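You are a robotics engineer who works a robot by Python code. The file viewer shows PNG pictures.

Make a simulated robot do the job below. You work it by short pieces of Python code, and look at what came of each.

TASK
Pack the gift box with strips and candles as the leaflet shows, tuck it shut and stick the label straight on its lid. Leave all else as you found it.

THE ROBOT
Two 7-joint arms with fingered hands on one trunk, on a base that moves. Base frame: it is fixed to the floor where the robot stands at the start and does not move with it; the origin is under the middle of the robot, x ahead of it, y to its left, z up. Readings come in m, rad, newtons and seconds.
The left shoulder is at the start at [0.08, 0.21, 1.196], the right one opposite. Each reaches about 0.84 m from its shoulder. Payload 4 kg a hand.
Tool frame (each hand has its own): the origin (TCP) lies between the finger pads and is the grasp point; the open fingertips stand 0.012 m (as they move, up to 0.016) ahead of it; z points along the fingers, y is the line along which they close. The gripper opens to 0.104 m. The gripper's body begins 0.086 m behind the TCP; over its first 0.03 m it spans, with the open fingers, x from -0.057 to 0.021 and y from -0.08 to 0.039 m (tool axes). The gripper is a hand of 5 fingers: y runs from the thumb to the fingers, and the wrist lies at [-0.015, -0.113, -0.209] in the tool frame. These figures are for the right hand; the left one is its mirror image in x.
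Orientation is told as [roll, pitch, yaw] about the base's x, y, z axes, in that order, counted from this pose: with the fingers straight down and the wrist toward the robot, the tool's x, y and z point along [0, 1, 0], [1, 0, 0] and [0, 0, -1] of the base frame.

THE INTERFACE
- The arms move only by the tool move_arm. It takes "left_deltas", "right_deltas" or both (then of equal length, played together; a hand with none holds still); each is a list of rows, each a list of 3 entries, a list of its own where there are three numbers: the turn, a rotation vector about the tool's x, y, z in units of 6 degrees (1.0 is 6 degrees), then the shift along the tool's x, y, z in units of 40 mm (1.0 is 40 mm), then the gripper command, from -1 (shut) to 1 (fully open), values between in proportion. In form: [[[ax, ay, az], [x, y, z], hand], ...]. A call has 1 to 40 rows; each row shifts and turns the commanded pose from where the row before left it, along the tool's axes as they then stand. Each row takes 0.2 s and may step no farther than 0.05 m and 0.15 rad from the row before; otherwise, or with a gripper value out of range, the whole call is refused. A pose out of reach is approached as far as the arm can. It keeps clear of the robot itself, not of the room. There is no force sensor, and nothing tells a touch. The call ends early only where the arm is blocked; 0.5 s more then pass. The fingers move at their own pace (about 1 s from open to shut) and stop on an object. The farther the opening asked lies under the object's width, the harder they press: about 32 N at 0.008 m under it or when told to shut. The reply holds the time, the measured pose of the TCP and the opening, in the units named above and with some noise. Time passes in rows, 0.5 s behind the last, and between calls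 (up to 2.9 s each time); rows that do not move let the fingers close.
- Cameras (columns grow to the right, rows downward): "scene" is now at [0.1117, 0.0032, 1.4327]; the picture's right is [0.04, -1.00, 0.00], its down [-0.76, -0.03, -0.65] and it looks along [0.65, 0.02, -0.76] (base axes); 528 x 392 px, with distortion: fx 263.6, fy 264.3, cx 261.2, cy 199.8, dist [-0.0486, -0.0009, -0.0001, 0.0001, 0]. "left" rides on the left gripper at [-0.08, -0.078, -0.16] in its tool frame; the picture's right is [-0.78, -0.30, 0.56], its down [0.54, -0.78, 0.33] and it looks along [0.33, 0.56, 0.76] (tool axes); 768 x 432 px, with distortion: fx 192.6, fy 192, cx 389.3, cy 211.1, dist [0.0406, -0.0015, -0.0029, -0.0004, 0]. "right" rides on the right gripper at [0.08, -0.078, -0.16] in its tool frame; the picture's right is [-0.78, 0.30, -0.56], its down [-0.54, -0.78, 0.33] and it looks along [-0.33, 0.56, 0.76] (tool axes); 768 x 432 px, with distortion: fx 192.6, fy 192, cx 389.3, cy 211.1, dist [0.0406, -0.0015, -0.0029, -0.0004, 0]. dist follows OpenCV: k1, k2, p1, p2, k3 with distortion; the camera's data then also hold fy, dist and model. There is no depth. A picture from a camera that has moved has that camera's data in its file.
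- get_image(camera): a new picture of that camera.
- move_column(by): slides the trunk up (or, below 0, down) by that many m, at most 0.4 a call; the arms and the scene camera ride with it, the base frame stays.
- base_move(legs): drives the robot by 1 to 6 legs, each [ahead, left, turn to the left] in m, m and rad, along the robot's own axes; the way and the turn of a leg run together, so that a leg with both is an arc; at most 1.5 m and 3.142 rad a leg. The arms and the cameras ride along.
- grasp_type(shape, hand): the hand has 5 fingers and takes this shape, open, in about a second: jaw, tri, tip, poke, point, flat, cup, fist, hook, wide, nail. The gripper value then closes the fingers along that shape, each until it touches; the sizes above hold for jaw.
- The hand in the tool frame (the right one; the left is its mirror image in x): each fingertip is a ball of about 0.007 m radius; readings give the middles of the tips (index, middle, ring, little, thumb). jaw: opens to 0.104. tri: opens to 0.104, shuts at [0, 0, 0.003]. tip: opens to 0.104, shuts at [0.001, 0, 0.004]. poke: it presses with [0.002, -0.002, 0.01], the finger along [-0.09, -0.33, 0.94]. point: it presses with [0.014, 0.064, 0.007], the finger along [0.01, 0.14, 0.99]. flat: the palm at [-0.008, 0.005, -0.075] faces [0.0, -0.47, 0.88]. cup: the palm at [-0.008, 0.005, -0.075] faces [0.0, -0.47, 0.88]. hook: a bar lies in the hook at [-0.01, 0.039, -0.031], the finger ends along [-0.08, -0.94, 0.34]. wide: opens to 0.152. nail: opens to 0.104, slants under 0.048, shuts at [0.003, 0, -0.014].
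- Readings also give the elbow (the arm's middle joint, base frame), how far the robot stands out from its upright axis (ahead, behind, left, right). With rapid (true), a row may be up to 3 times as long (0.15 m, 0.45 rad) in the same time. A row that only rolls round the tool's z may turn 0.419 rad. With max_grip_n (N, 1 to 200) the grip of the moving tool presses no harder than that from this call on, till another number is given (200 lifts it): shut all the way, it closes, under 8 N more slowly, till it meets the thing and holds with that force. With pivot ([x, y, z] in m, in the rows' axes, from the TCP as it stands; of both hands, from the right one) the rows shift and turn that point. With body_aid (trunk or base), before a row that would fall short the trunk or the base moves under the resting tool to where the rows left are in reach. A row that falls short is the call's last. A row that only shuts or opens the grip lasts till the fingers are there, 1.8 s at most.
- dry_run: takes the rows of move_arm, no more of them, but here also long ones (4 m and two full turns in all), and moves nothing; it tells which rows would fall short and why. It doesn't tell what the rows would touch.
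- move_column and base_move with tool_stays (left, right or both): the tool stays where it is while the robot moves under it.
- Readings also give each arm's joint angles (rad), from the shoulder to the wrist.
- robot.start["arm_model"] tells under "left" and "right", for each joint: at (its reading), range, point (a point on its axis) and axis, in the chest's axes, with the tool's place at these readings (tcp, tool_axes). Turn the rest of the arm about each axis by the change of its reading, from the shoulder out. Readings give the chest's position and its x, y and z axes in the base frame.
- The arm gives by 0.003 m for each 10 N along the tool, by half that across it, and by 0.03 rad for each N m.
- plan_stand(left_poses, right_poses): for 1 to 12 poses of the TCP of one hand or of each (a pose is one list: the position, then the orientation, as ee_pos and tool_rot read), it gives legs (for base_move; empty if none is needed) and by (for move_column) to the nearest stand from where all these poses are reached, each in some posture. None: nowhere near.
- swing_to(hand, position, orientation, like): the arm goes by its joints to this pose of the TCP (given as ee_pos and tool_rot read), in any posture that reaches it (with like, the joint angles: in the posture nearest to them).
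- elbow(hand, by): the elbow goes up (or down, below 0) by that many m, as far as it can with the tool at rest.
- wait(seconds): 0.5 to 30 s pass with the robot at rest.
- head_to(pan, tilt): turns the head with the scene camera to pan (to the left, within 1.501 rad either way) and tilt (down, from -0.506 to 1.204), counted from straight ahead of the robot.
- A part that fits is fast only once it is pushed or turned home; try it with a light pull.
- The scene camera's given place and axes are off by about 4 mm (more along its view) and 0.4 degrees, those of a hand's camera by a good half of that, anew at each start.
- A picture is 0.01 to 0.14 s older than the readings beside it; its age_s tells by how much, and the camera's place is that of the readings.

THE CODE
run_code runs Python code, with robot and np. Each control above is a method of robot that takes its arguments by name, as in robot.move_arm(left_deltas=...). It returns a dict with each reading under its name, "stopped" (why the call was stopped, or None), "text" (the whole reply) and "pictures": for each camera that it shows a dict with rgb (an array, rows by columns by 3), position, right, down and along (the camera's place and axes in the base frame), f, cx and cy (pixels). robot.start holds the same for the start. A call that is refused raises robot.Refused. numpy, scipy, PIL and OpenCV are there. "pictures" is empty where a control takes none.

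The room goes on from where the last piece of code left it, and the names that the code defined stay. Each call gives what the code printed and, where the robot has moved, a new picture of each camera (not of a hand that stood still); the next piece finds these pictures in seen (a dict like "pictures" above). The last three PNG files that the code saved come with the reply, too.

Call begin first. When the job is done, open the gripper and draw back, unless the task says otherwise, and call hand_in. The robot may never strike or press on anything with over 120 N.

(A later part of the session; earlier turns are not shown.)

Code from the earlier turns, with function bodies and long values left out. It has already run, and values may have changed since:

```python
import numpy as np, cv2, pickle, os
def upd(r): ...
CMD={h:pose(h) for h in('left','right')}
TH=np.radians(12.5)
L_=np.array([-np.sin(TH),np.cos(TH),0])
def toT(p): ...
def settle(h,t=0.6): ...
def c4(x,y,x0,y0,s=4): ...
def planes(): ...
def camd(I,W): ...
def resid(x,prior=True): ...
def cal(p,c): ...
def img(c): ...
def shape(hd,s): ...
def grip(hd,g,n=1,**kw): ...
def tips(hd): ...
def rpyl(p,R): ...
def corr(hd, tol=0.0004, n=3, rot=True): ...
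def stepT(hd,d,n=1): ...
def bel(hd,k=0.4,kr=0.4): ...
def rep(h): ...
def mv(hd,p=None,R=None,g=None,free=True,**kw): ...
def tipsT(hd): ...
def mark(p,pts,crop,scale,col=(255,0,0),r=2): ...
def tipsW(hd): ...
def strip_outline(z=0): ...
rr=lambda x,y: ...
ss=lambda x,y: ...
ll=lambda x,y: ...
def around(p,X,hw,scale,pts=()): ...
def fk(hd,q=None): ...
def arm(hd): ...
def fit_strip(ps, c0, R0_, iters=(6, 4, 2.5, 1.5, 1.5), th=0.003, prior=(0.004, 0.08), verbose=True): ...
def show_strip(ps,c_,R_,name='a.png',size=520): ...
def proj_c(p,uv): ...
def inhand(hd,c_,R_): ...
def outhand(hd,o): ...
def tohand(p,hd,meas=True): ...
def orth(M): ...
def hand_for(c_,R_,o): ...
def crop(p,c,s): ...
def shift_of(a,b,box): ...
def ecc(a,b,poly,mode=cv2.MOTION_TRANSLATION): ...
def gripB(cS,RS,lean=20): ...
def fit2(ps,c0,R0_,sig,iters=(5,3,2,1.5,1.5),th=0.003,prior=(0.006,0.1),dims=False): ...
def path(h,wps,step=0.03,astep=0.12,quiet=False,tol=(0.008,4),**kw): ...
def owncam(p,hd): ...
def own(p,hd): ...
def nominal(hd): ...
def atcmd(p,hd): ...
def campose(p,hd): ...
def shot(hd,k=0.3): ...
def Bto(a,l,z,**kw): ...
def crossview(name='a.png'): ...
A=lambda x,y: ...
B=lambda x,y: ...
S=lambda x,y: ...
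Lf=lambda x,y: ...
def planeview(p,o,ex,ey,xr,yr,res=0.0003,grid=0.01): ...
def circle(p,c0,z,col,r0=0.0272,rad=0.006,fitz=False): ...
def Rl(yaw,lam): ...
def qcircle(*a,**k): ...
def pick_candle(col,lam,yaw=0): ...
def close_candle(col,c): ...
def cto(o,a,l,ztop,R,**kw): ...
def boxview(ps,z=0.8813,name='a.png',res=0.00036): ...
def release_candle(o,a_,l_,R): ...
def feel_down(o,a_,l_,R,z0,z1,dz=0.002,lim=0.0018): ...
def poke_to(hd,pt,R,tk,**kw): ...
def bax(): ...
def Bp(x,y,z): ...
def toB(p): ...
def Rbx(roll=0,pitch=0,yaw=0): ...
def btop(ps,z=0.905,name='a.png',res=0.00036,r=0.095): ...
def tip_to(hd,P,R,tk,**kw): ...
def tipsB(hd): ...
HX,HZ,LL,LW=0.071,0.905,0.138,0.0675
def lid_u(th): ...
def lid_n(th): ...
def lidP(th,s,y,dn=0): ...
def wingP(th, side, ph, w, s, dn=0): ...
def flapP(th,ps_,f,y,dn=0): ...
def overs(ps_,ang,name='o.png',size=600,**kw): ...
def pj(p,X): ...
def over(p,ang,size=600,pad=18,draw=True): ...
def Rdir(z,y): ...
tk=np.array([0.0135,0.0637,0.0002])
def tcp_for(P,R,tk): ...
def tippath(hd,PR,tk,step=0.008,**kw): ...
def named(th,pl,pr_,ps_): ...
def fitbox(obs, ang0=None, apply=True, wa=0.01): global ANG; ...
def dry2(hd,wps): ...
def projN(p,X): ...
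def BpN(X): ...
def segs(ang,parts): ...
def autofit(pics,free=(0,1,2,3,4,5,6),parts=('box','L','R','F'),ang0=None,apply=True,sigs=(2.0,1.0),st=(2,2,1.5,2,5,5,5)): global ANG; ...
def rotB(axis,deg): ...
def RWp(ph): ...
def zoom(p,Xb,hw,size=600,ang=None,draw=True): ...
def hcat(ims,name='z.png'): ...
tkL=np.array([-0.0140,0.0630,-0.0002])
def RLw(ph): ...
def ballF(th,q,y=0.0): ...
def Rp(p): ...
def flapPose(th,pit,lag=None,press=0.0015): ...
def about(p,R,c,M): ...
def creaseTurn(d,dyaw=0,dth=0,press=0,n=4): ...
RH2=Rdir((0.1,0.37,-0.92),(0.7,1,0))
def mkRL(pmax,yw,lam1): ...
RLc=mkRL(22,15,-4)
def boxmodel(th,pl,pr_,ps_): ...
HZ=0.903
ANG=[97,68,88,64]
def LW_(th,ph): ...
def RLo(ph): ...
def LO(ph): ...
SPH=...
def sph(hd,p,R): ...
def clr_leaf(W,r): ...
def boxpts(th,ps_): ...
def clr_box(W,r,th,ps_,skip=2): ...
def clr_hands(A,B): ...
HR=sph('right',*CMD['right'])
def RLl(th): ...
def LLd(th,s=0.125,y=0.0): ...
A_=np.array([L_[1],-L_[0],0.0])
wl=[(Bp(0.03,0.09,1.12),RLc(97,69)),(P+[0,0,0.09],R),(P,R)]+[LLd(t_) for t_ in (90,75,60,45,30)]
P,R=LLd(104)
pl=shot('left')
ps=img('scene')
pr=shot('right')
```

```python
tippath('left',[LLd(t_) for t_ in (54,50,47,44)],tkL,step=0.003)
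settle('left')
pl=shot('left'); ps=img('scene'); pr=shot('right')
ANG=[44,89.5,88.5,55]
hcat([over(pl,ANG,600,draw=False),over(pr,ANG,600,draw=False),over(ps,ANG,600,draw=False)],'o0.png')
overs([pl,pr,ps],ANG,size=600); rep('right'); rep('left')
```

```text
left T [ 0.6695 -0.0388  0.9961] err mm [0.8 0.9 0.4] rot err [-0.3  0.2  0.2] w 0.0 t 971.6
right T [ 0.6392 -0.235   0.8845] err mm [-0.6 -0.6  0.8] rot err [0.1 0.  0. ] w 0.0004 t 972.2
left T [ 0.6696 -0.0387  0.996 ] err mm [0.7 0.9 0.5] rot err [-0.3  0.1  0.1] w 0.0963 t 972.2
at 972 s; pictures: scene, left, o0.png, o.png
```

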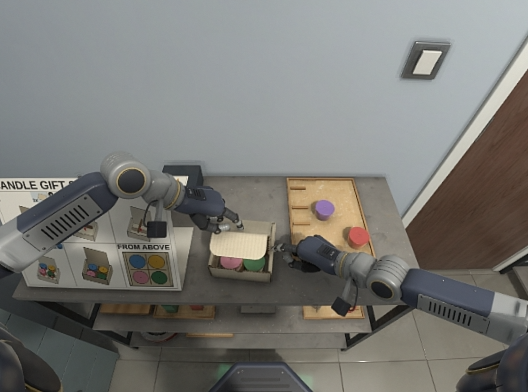

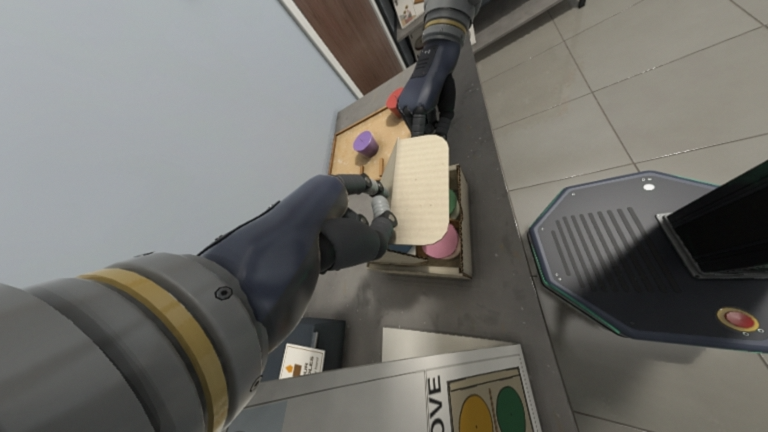

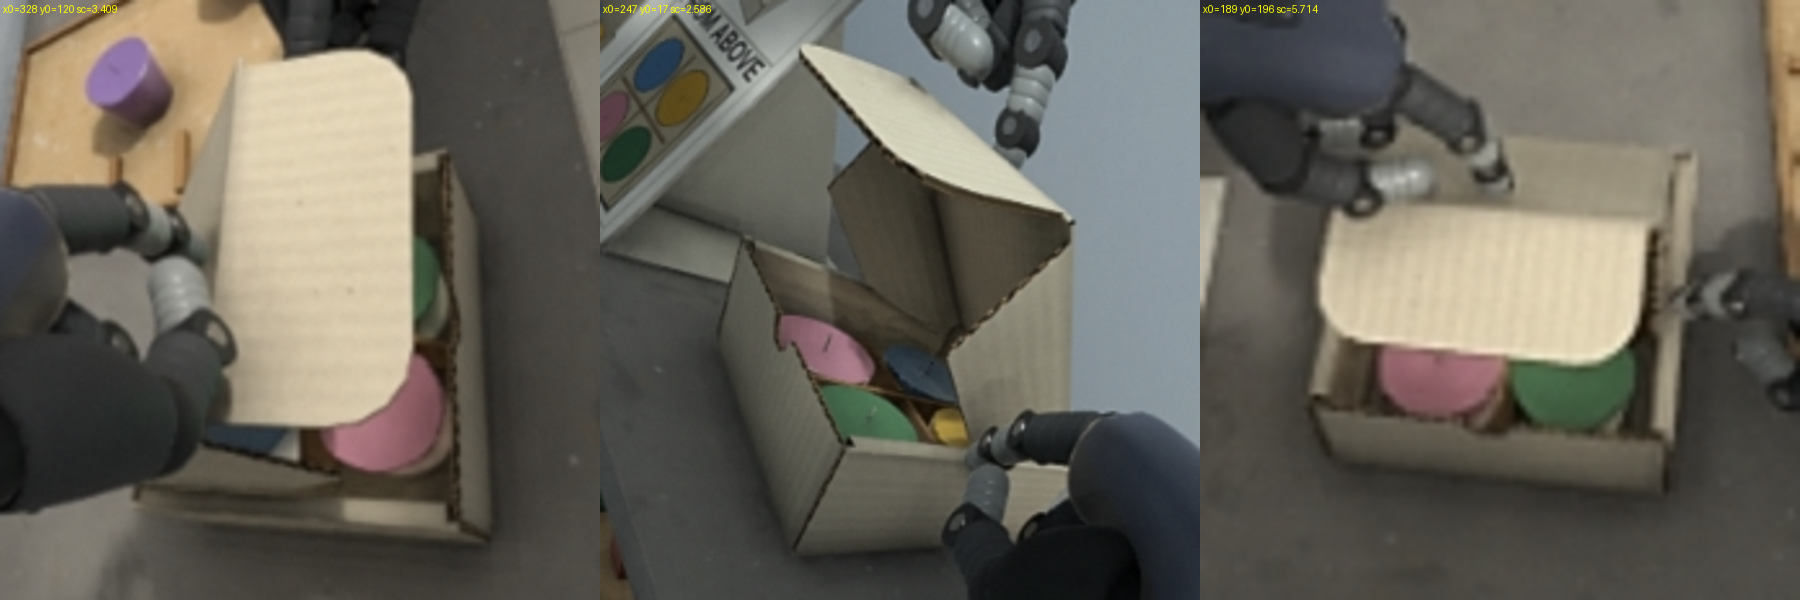

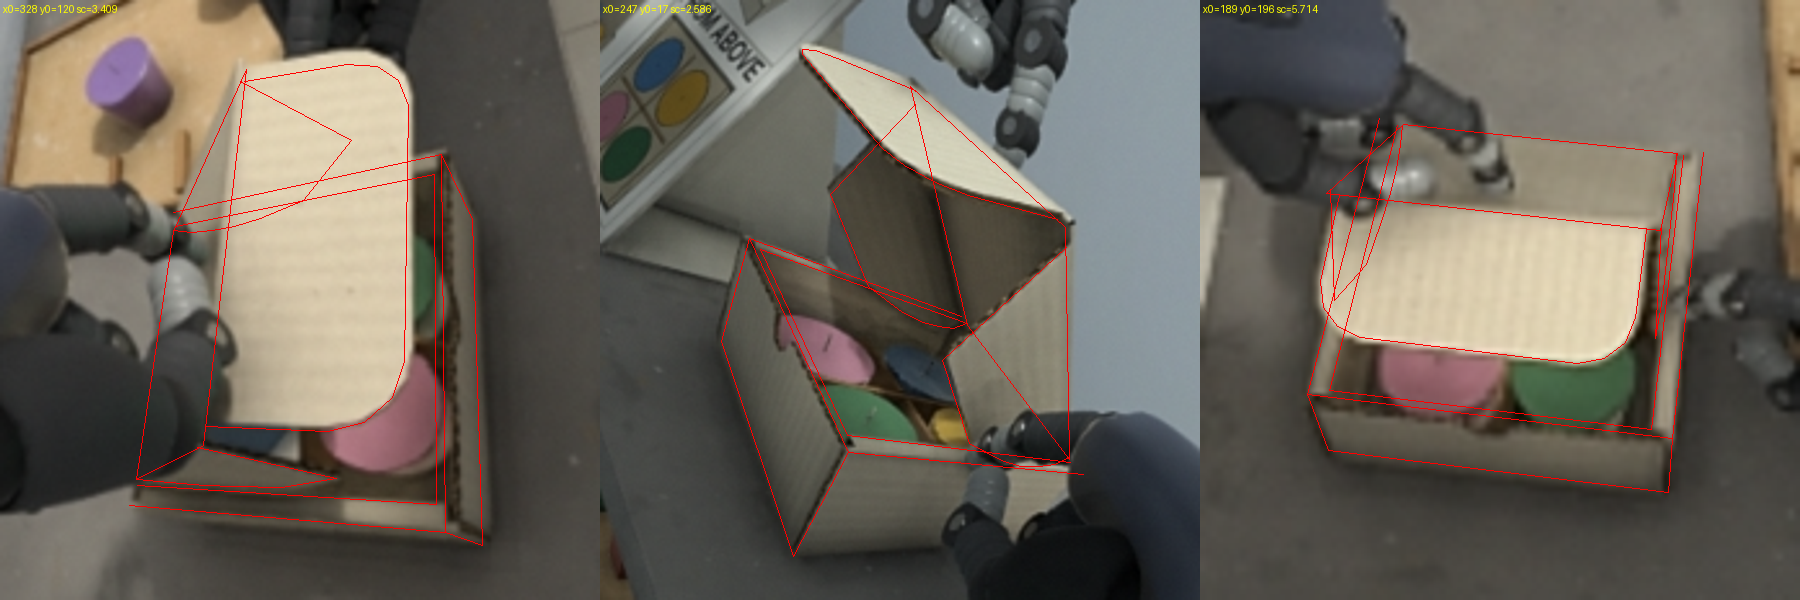

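```python
tippath('left',[LLd(t_) for t_ in (40,36,33,31)],tkL,step=0.003)
RLf=Rdir((0.0,0.0,-1.0),(np.cos(np.radians(-62)),np.sin(np.radians(-62)),0))
def LP(th,s=0.052,y=0.0): return (Bp(*lidP(th,s,y,-0.0085)),RLf)
for t_ in (31,20,0):
    P,R=LP(t_); HL=sph('left',tcp_for(P,R,tkL),R); print(t_,'leaf',round(clr_leaf(*HL)*1000),'box',np.round(clr_box(*HL,t_,90),3))
def FPt(th,q,f=0.040,y=-0.005): return Bp(*flapP(th,q,f,y,-0.0085))
P,R=LP(27); HL=sph('left',tcp_for(P,R,tkL),R)
for zd,yd in [((0.3,0.35,-0.89),(1,0.7,0)),((0.25,0.3,-0.92),(1,1,0)),((0.35,0.25,-0.9),(1,0.5,0))]:
    R=Rdir(zd,yd); o=[]
    for t_,q in [(29,55),(28,80),(26,103),(20,100)]:
        HR=sph('right',tcp_for(FPt(t_,q),R,tk),R); c_=clr_box(*HR,t_,q); o.append((round(c_[0]*1000),c_[1],round(clr_hands(HL,HR)*1000),round(((HR[0][:,2]-HR[1]).min()-0.84)*1000)))
    print(zd,yd,o)
    dry2('right',[(tcp_for(P,R,tk),R,0) for P in [Bp(-0.06,-0.11,0.97),Bp(-0.11,-0.005,0.98),FPt(29,55),FPt(26,103),Bp(-0.10,-0.005,0.925)]])
ps=img('scene'); pr=shot('right'); pl=shot('left')
ANG=[31,89.5,88.5,55]; overs([pl,pr,ps],ANG,size=600)
```

```text
left T [ 0.6452 -0.0386  0.9748] err mm [2.3 0.4 0.3] rot err [-0.1 -0.2 -0. ] w 0.0002 t 975.3
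31 leaf 5 box [0.012 5.   ]
20 leaf 4 box [0.017 5.   ]
0 leaf -2 box [0.025 5.   ]
(0.3, 0.35, -0.89) (1, 0.7, 0) [(24, 11, 89, 113), (26, 11, 84, 95), (21, 2, 78, 80), (17, 12, 87, 65)]
right hand would fall short: row 3, 4, 5, 6, 9 (row 3: joint 1, 3 at its end (1 is at the shoulder); short by 0.021 m and 0.087 rad; another posture of the arm reaches the last pose; with body_aid the robot looks for a place from which the rows are in reach)
(0.25, 0.3, -0.92) (1, 1, 0) [(24, 5, 89, 113), (20, 12, 84, 95), (13, 12, 77, 80), (13, 11, 87, 65)]
every row is in reach
(0.35, 0.25, -0.9) (1, 0.5, 0) [(27, 5, 89, 113), (33, 12, 84, 95), (23, 2, 78, 80), (22, 2, 87, 65)]
right hand would fall short: row 3, 4, 5, 6, 7, 10 (row 3: joint 1, 3 at its end (1 is at the shoulder); short by 0.015 m and 0.087 rad; another posture of the arm reaches the last pose; with body_aid the robot looks for a place from which the rows are in reach)
at 975 s; pictures: scene, right, left, o.png
```

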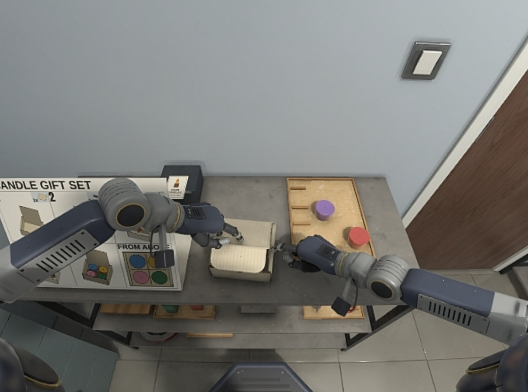

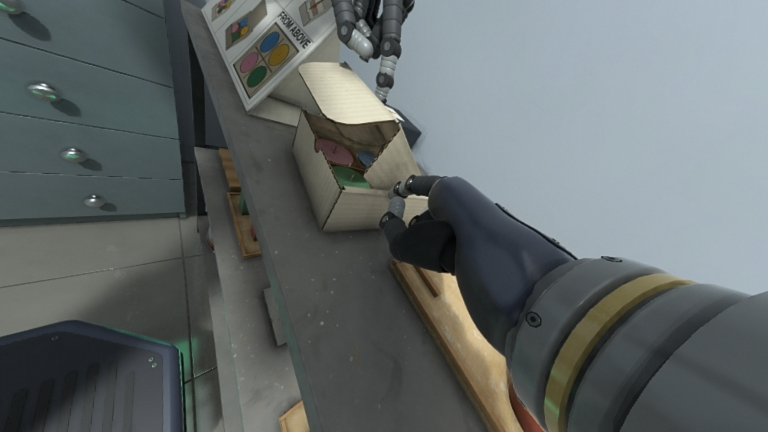

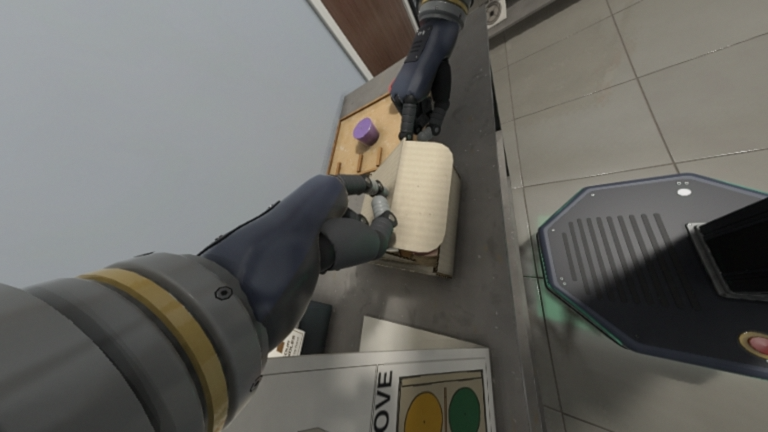

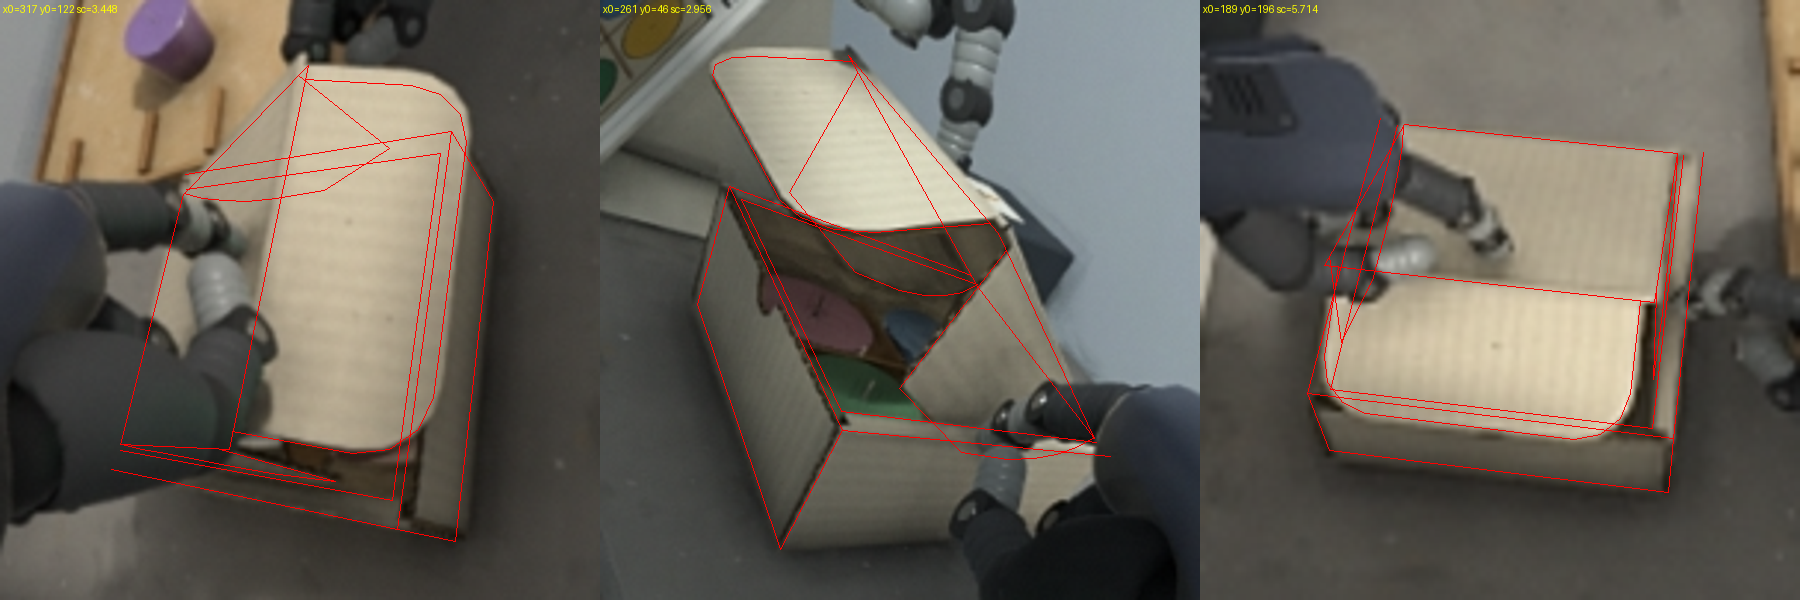

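```python
RFp=Rdir((0.25,0.3,-0.92),(1,1,0))
for zd,yw in [((0.0,0.2,-0.97),-62),((0.05,0.25,-0.97),-50),((0.0,0.15,-0.97),-45)]:
    RLf=Rdir(zd,(np.cos(np.radians(yw)),np.sin(np.radians(yw)),0)); o=[]
    for t_ in (31,20,0):
        P,R=LP(t_,y=-0.003); HL=sph('left',tcp_for(P,R,tkL),R); HR=sph('right',tcp_for(FPt(max(t_,20),100),RFp,tk),RFp)
        o.append((round(clr_leaf(*HL)*1000),round(clr_box(*HL,t_,90)[0]*1000),round(clr_hands(HL,HR)*1000)))
    print(zd,yw,o)
    dry2('left',[(tcp_for(P,R,tkL),R,0) for P,R in [LP(31),LP(15),LP(0),LP(0,0.12)]])
```

```text
(0.0, 0.2, -0.97) -62 [(46, 16, 74), (44, 21, 81), (39, 30, 68)]
every row is in reach
(0.05, 0.25, -0.97) -50 [(68, 11, 66), (67, 18, 72), (64, 28, 60)]
every row is in reach
(0.0, 0.15, -0.97) -45 [(57, 10, 65), (56, 17, 72), (54, 28, 60)]
every row is in reach
at 975 s; pictures: scene
```

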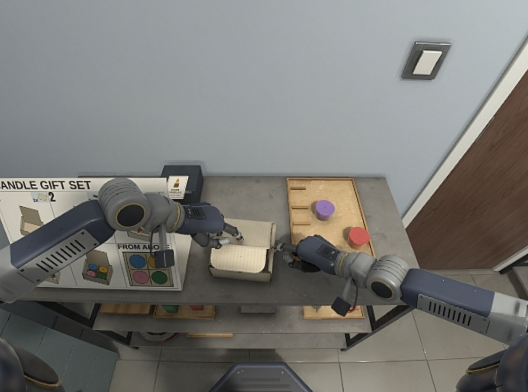

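```python
RLf=Rdir((0.0,0.2,-0.97),(np.cos(np.radians(-62)),np.sin(np.radians(-62)),0))
def LP(th,s=0.052,y=-0.003): return (Bp(*lidP(th,s,y,-0.0085)),RLf)
pR,RR=CMD['right']; path('right',[(pR-[0,0,0.0008],RR,None,0.002)],quiet=True)
tippath('left',[LLd(40),LP(48,0.11),LP(48,0.052)],tkL,step=0.008)
tippath('left',[LP(t_) for t_ in (42,36,32,29)],tkL,step=0.003)
settle('left')
tippath('right',[(Bp(-0.01,-0.08,0.915),RH2),(Bp(-0.03,-0.105,0.945),RH2)],tk,step=0.008,quiet=True)
tippath('right',[(Bp(-0.11,-0.09,0.975),RFp),(Bp(-0.112,-0.005,0.98),RFp)],tk,step=0.02)
settle('right')
ps=img('scene'); pr=shot('right'); pl=shot('left')
autofit([pl,pr,ps],free=(0,1,2,3,6),parts=('box','F'),ang0=[29,89.5,88.5,55],sigs=(1.5,1.0)); overs([pl,pr,ps],ANG,size=600); rep('left'); print(tipsB('left')[0], lidP(29,0.052,-0.003,-0.0085))
```

```text
left T [ 0.7244 -0.0507  0.96  ] err mm [1.6 0.1 0.3] rot err [ 0.1  0.1 -0.1] w 0.0002 t 979.3
left T [ 0.7102 -0.049   0.9479] err mm [ 0.3  0.2 -0.1] rot err [-0.2 -0.2  0. ] w 0.0002 t 981.1
NOTE ['right hand out of reach, approached as far as the arm can: row 4 (row 4: joint 1, 3 at its end (1 is at the shoulder); short by 0.009 m and 0.017 rad)']
right T [ 0.5579 -0.235   0.94  ] err mm [ 17.1 -92.4 -14.9] rot err [0.7 2.  3.4] w 0.0 t 985.6
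Traceback (most recent call last):
  File "code150", line 8, in <module>
    tippath('right',[(Bp(-0.11,-0.09,0.975),RFp),(Bp(-0.112,-0.005,0.98),RFp)],tk,step=0.02)
    ~~~~~~~^^^^^^^^^^^^^^^^^^^^^^^^^^^^^^^^^^^^^^^^^^^^^^^^^^^^^^^^^^^^^^^^^^^^^^^^^^^^^^^^^
  File "code102", line 3, in tippath
    return path(hd,wps,**kw)
  File "code51", line 9, in path
    CMD[h]=(p,R);rep(h);upd(robot.wait(seconds=0.5));CMD[h]=pose(h);GR[h]=g;raise RuntimeError('move ended early')
                                                                            ^^^^^^^^^^^^^^^^^^^^^^^^^^^^^^^^^^^^^^
RuntimeError: move ended early
at 986 s; pictures: scene, right, left
```

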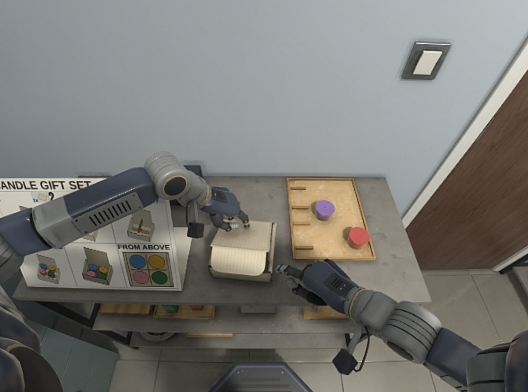

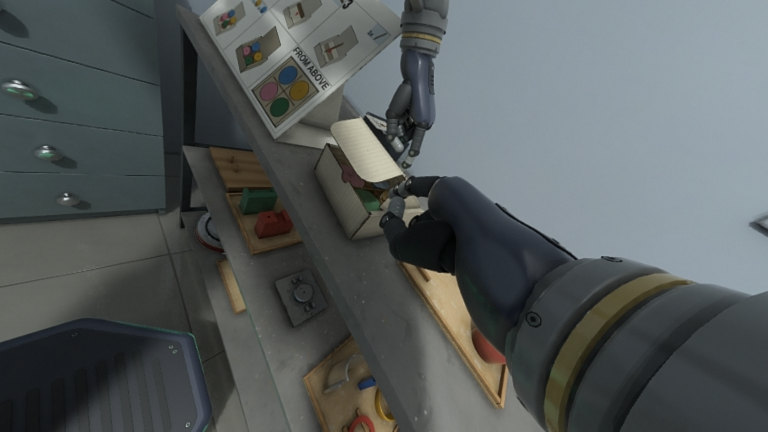

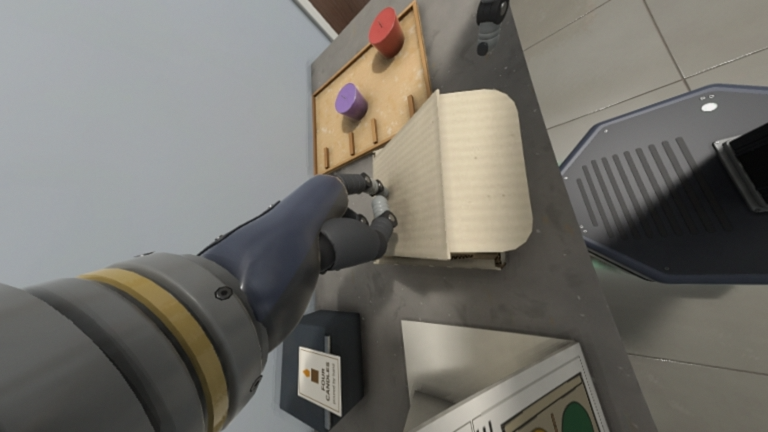

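```python
arm('right'); print(tipsB('right')[0])
for zd,yd in [((0.25,0.3,-0.92),(1,1,0)),((0.2,0.3,-0.93),(0.85,1,0)),((0.15,0.3,-0.94),(1,1,0))]:
    R=Rdir(zd,yd); o=[]
    for t_,q in [(29,55),(28,80),(26,103),(20,100)]:
        HR=sph('right',tcp_for(FPt(t_,q),R,tk),R); c_=clr_box(*HR,t_,q); o.append((round(c_[0]*1000),c_[1]))
    print(zd,yd,o)
    dry2('right',[(tcp_for(P,R,tk),R,0) for P in [Bp(-0.085,-0.08,0.985),Bp(-0.095,-0.005,0.98),FPt(29,55),FPt(26,103),Bp(-0.095,-0.005,0.925)]])
```

```text
right q [1.866, 0.963, -2.56, 2.244, 0.328, -0.367, 0.25] elbow [ 0.239 -0.6    1.127] j6 [ 0.435 -0.375  1.09 ] j7 [ 0.479 -0.333  1.054]
[-0.0875 -0.0935  0.9642]
(0.25, 0.3, -0.92) (1, 1, 0) [(24, 5), (20, 12), (13, 12), (13, 11)]
right hand would fall short: row 1, 6 (row 1: joint 1, 3 at its end (1 is at the shoulder); short by 0.02 m and 0.052 rad; another posture of the arm reaches the last pose; with body_aid the robot looks for a place from which the rows are in reach)
(0.2, 0.3, -0.93) (0.85, 1, 0) [(24, 5), (14, 12), (9, 11), (8, 11)]
every row is in reach
(0.15, 0.3, -0.94) (1, 1, 0) [(24, 11), (18, 12), (11, 11), (10, 11)]
every row is in reach
at 986 s; pictures: scene
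```

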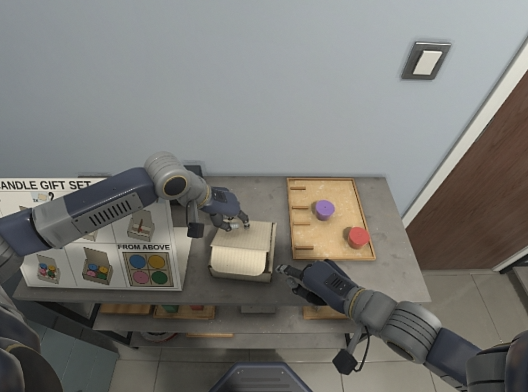

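```python
r_=robot.elbow(hand='right',by=-0.05); upd(r_); print(r_['text'][:200]); arm('right'); rep('right')
RFp=Rdir((0.15,0.3,-0.94),(1,1,0))
dry2('right',[(tcp_for(P,RFp,tk),RFp,0) for P in [Bp(-0.085,-0.08,0.985),Bp(-0.095,-0.005,0.98),FPt(29,55),FPt(26,103),Bp(-0.095,-0.005,0.925)]])
tippath('right',[(Bp(-0.085,-0.08,0.988),RFp),(Bp(-0.093,-0.005,0.982),RFp)],tk,step=0.018)
settle('right')
ps=img('scene'); pr=shot('right'); pl=shot('left')
autofit([pl,pr,ps],free=(0,1,2,3,6),parts=('box','F'),ang0=[29,89.5,88.5,55],sigs=(1.5,1.0)); overs([pl,pr,ps],ANG,size=600); rep('left'); print(tipsB('left')[0], lidP(29,0.052,-0.003,-0.0085)); arm('right')
```

```text
clock: 986.9
left_ee_pos: [0.7044, 0.1065, 0.9478]
left_tool_rot: [0.098, 0.175, -0.973]
left_gripper_width: 0.0964
left_shape: point
left_fingertips: [[-0.0139, 0.0623, 0.0001], [0.0095, -0.0068, -0.
right q [1.866, 0.963, -2.56, 2.244, 0.328, -0.367, 0.25] elbow [ 0.239 -0.6    1.127] j6 [ 0.435 -0.375  1.09 ] j7 [ 0.478 -0.333  1.054]
right T [ 0.5578 -0.2353  0.9398] err mm [-0.  -0.1 -0.1] rot err [0. 0. 0.] w 0.0 t 986.9
every row is in reach
right T [ 0.5577 -0.1445  0.9598] err mm [ 0.3  0.3 -0.7] rot err [-0.4 -0.   0.1] w 0.0 t 989.0
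autofit [ 690.5 -105.1   -7.2   27.6   89.5   88.5   50.3] score 8.27
left T [ 0.7109 -0.0484  0.9478] err mm [ 1.   0.5 -0.3] rot err [-0.1 -0.  -0.1] w 0.0001 t 989.6
[ 0.0307 -0.0014  0.9355] [ 0.0296 -0.003   0.9356]
right q [1.431, 0.651, -2.452, 2.271, -0.099, -0.869, 0.74] elbow [ 0.339 -0.552  1.055] j6 [ 0.439 -0.276  1.12 ] j7 [ 0.482 -0.237  1.081]
at 990 s; pictures: scene, right, left, o.png
```

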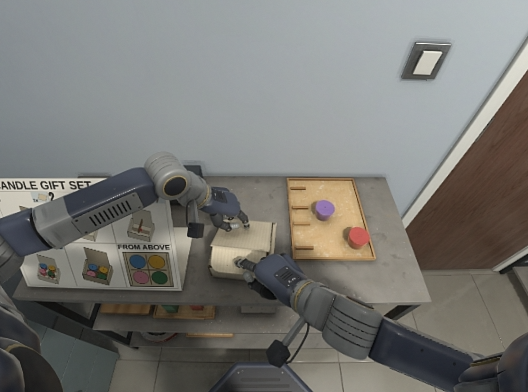

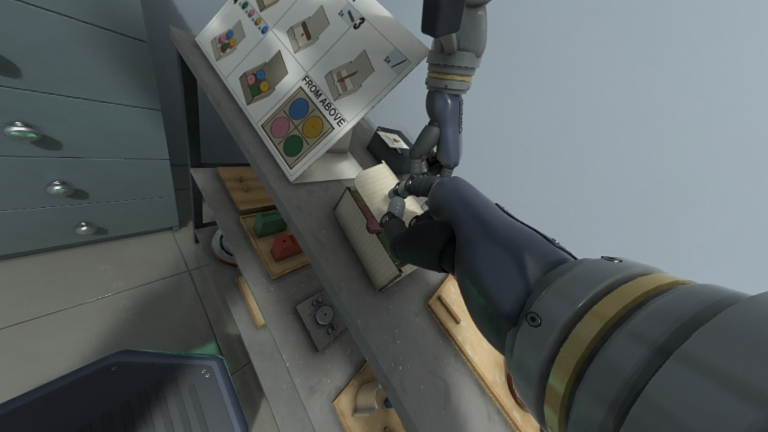

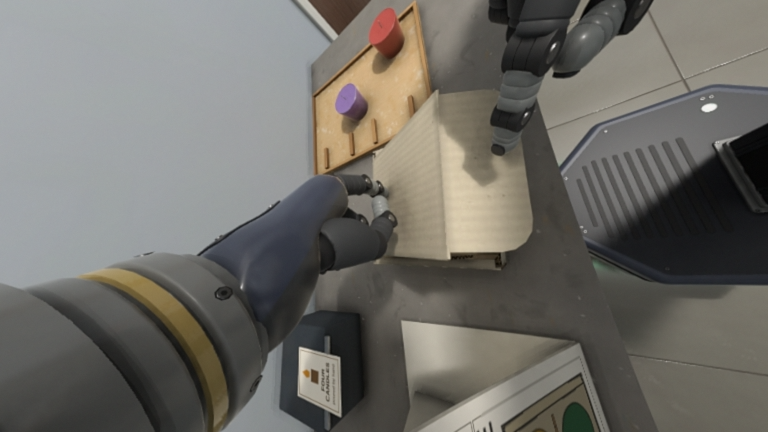

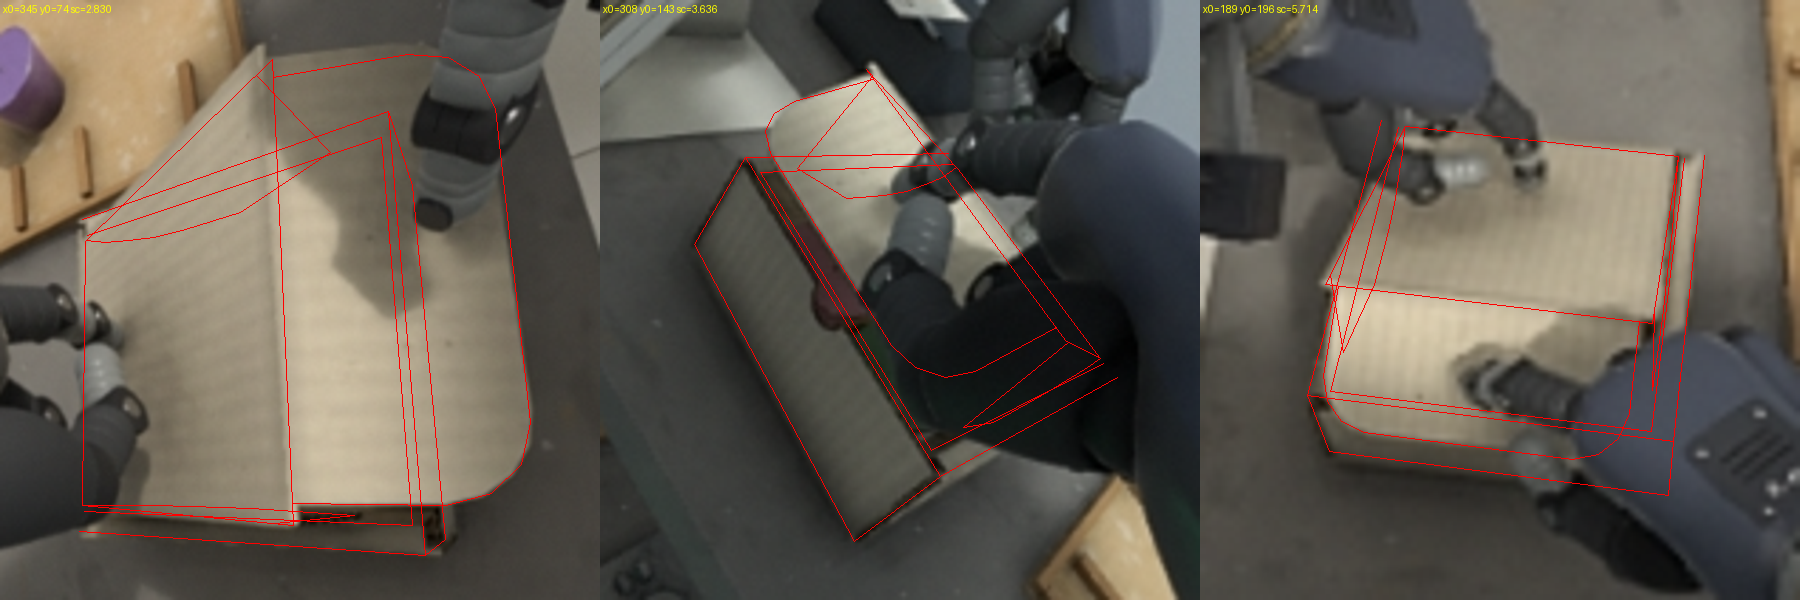

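```python
ANG=[28.3,89.5,88.5,54]
tippath('right',[(FPt(28.5,q),RFp) for q in (46,55,65,75,85)],tk,step=0.003)
settle('right')
ps=img('scene'); pr=shot('right'); pl=shot('left')
autofit([pl,pr,ps],free=(0,1,2,3,6),parts=('box','F'),ang0=[28,89.5,88.5,84],sigs=(1.5,1.0),apply=False); overs([pl,pr,ps],[28,89.5,88.5,84],size=600); rep('left'); rep('right')
```

```text
right T [ 0.5707 -0.1457  0.919 ] err mm [0.4 0.4 0.3] rot err [-0.2 -0.2  0.3] w 0.0961 t 993.6
autofit [ 693.5 -105.5   -6.4   27.8   89.5   88.5   74.2] score 7.87
left T [ 0.7106 -0.0481  0.9474] err mm [ 1.   1.2 -0.3] rot err [-0.  -0.  -0.2] w 0.0001 t 994.2
right T [ 0.5709 -0.1464  0.9179] err mm [ 0.6 -0.4 -0.7] rot err [-0.1 -0.1  0. ] w 0.0961 t 994.2
at 994 s; pictures: scene, right, o.png
```

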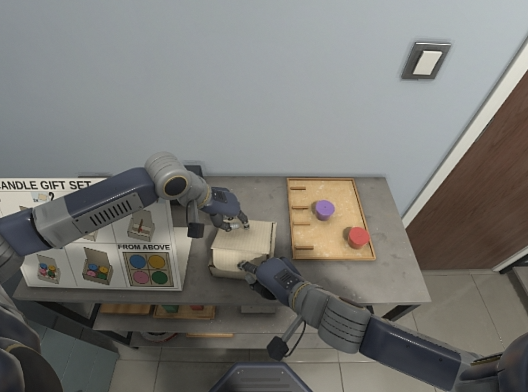

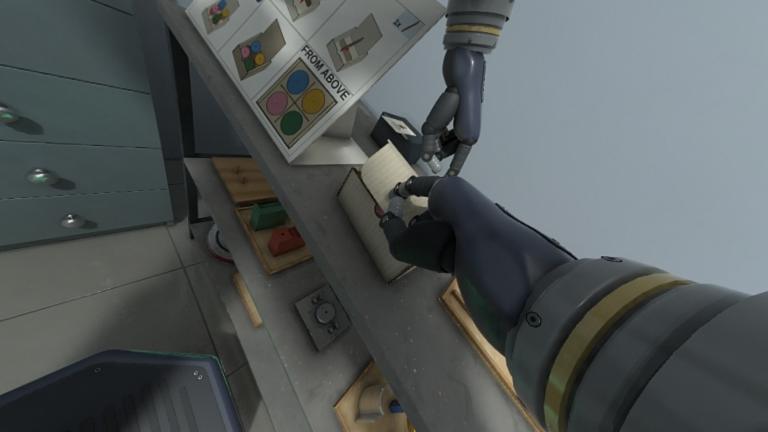

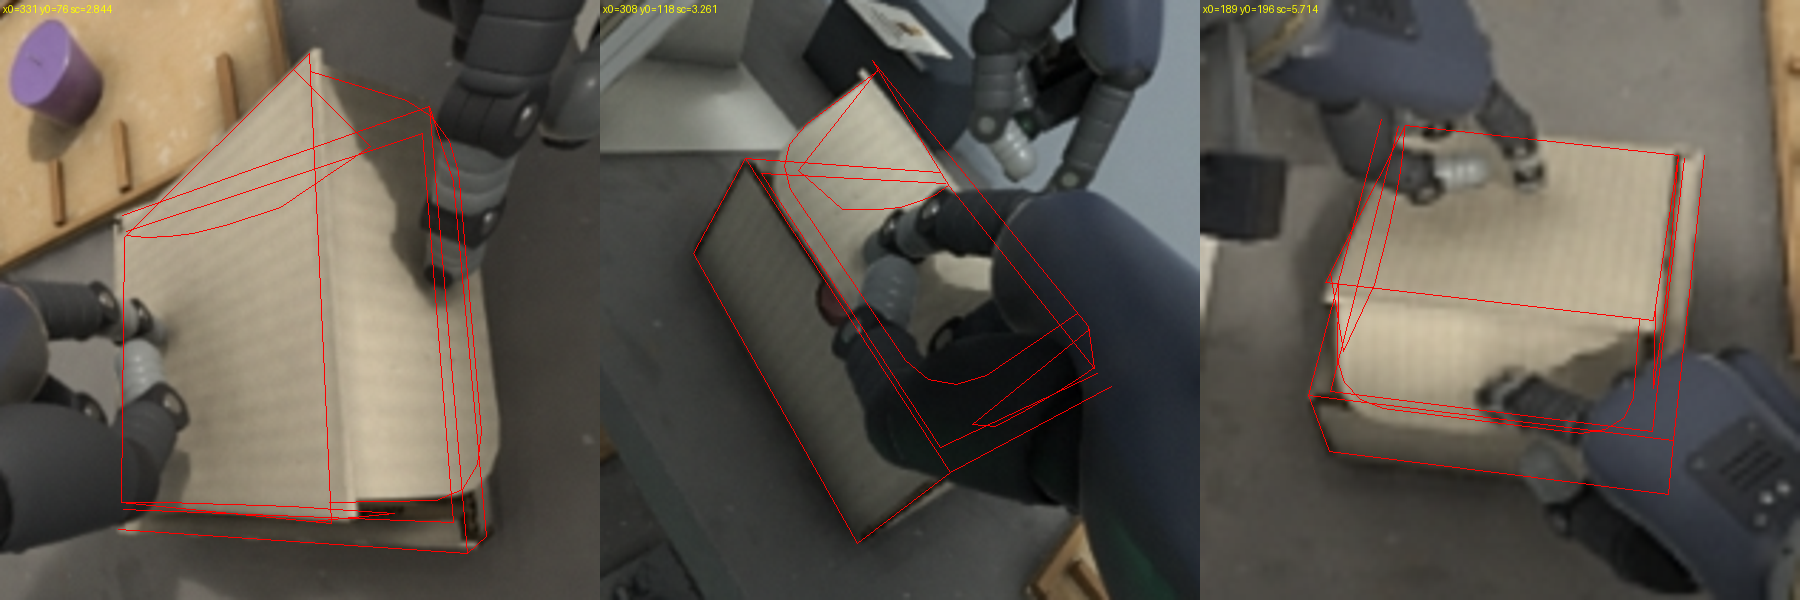

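```python
for a0 in ([24,89.5,88.5,72],[22,89.5,88.5,70],[25,89.5,88.5,76]):
    v=autofit([pl,pr,ps],free=(3,6),parts=('F',),ang0=a0,sigs=(1.2,0.8),apply=False)
overs([pl,pr,ps],v[3:],size=600)
hcat([over(p,v[3:],600,draw=False) for p in (pl,pr,ps)],'o0.png')
tb_=tipsB('right')[0]; print(tb_)
def solve_psi(th,P):
    d_=np.array(P)-lidP(th,LL,P[1]); a_=d_@lid_u(th); b_=d_@lid_n(th); r_=np.hypot(a_,b_)
    return np.degrees(np.arctan2(b_,a_)+np.arcsin(0.009/r_)), np.sqrt(r_**2-0.009**2)
for t_ in (22,23,24,25,26,28): print(t_,np.round(solve_psi(t_,tb_),4))
```

```text
autofit [ 690.5 -105.1   -7.2   25.3   89.5   88.5   80.3] score 10.45
autofit [ 690.5 -105.1   -7.2   25.3   89.5   88.5   80.2] score 10.45
autofit [ 690.5 -105.1   -7.2   25.3   89.5   88.5   80.3] score 10.45
[-0.0798 -0.0061  0.9399]
22 [74.1953  0.0257]
23 [76.4976  0.0279]
24 [78.5279  0.0301]
25 [80.3395  0.0323]
26 [81.974   0.0346]
28 [84.8331  0.0392]
at 994 s; pictures: o.png, o0.png
```

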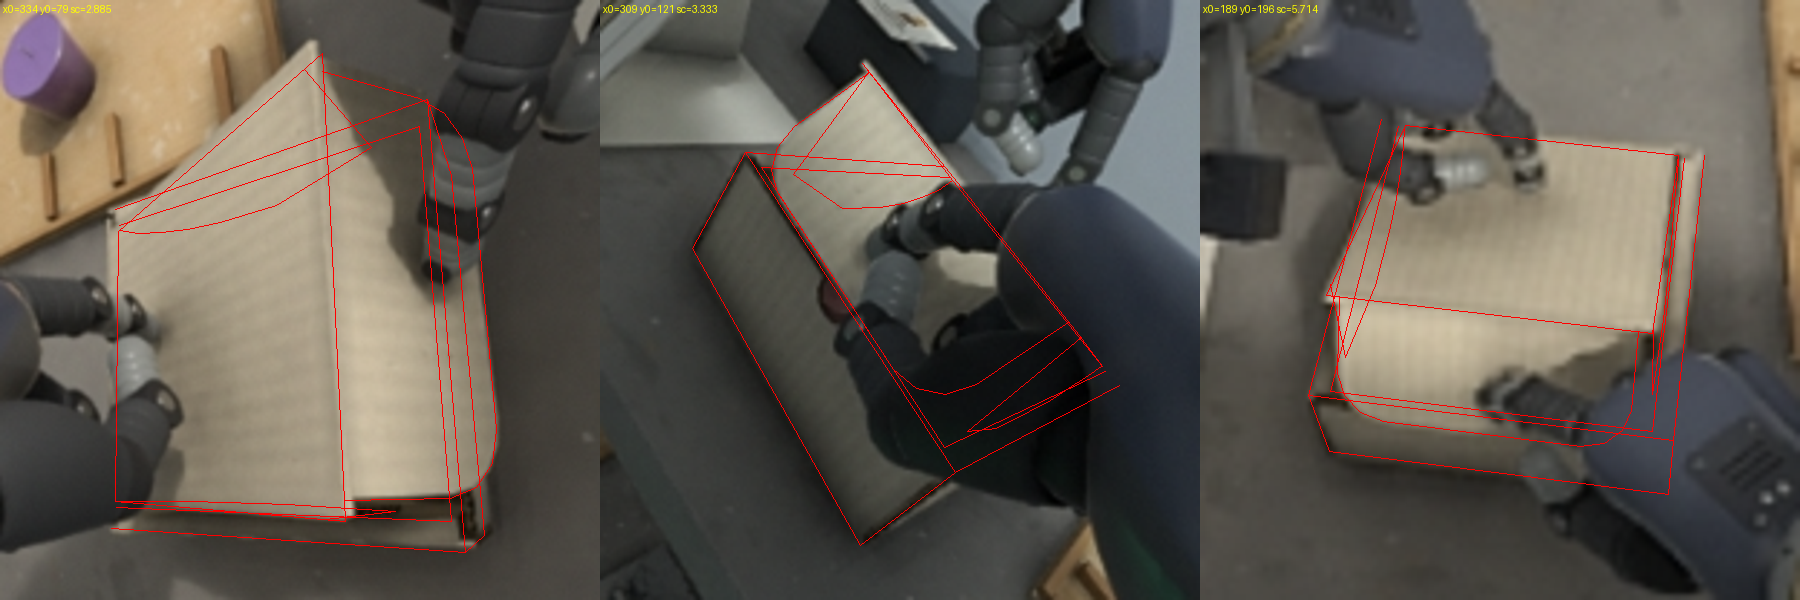

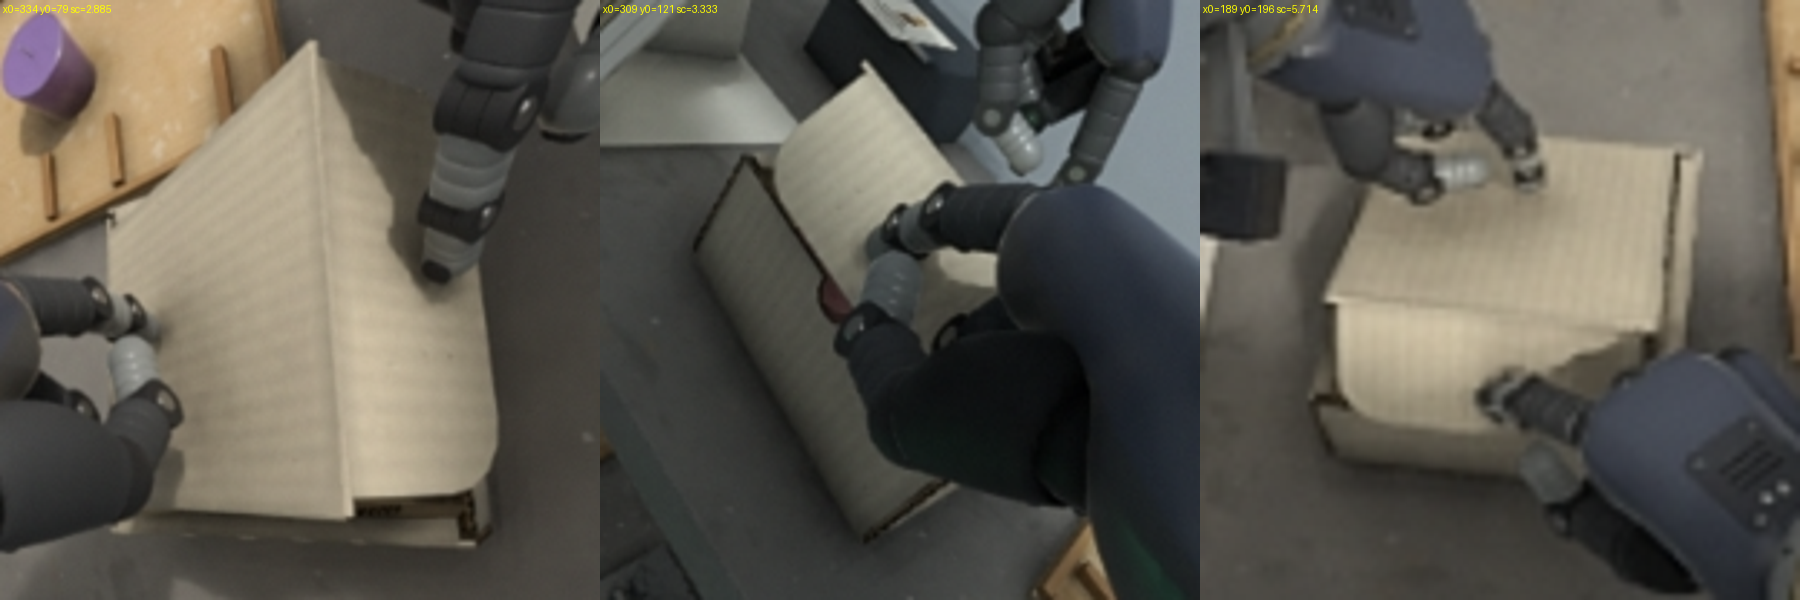

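```python
tippath('left',[LP(26.5)],tkL,step=0.002,quiet=True)
tippath('right',[(FPt(26.3,q,0.033),RFp) for q in (85,90,96)],tk,step=0.002)
settle('right')
ps=img('scene'); pr=shot('right'); pl=shot('left')
v=autofit([pl,pr,ps],free=(0,1,2,3,6),parts=('box','F'),ang0=[25.5,89.5,88.5,95],sigs=(1.2,0.8),apply=False)
overs([pl,pr,ps],[25.7,89.5,88.5,95],size=600)
hcat([over(p,v[3:],600,draw=False) for p in (pl,pr,ps)],'o0.png'); rep('left'); rep('right')
```

```text
right T [ 0.5782 -0.1467  0.9142] err mm [ 0.7  0.3 -0.4] rot err [-0.4 -0.1  0.2] w 0.0 t 996.8
autofit [ 692.7 -105.1   -6.5   24.6   89.5   88.5   87.8] score 7.75
left T [ 0.7091 -0.0492  0.9473] err mm [ 1.2 -0.7  0.9] rot err [-0.1 -0.1 -0.1] w 0.0 t 997.4
right T [ 0.5782 -0.1465  0.9142] err mm [ 0.7  0.1 -0.1] rot err [-0.3 -0.   0.1] w 0.0959 t 997.4
at 997 s; pictures: scene, right, o.png, o0.png
```

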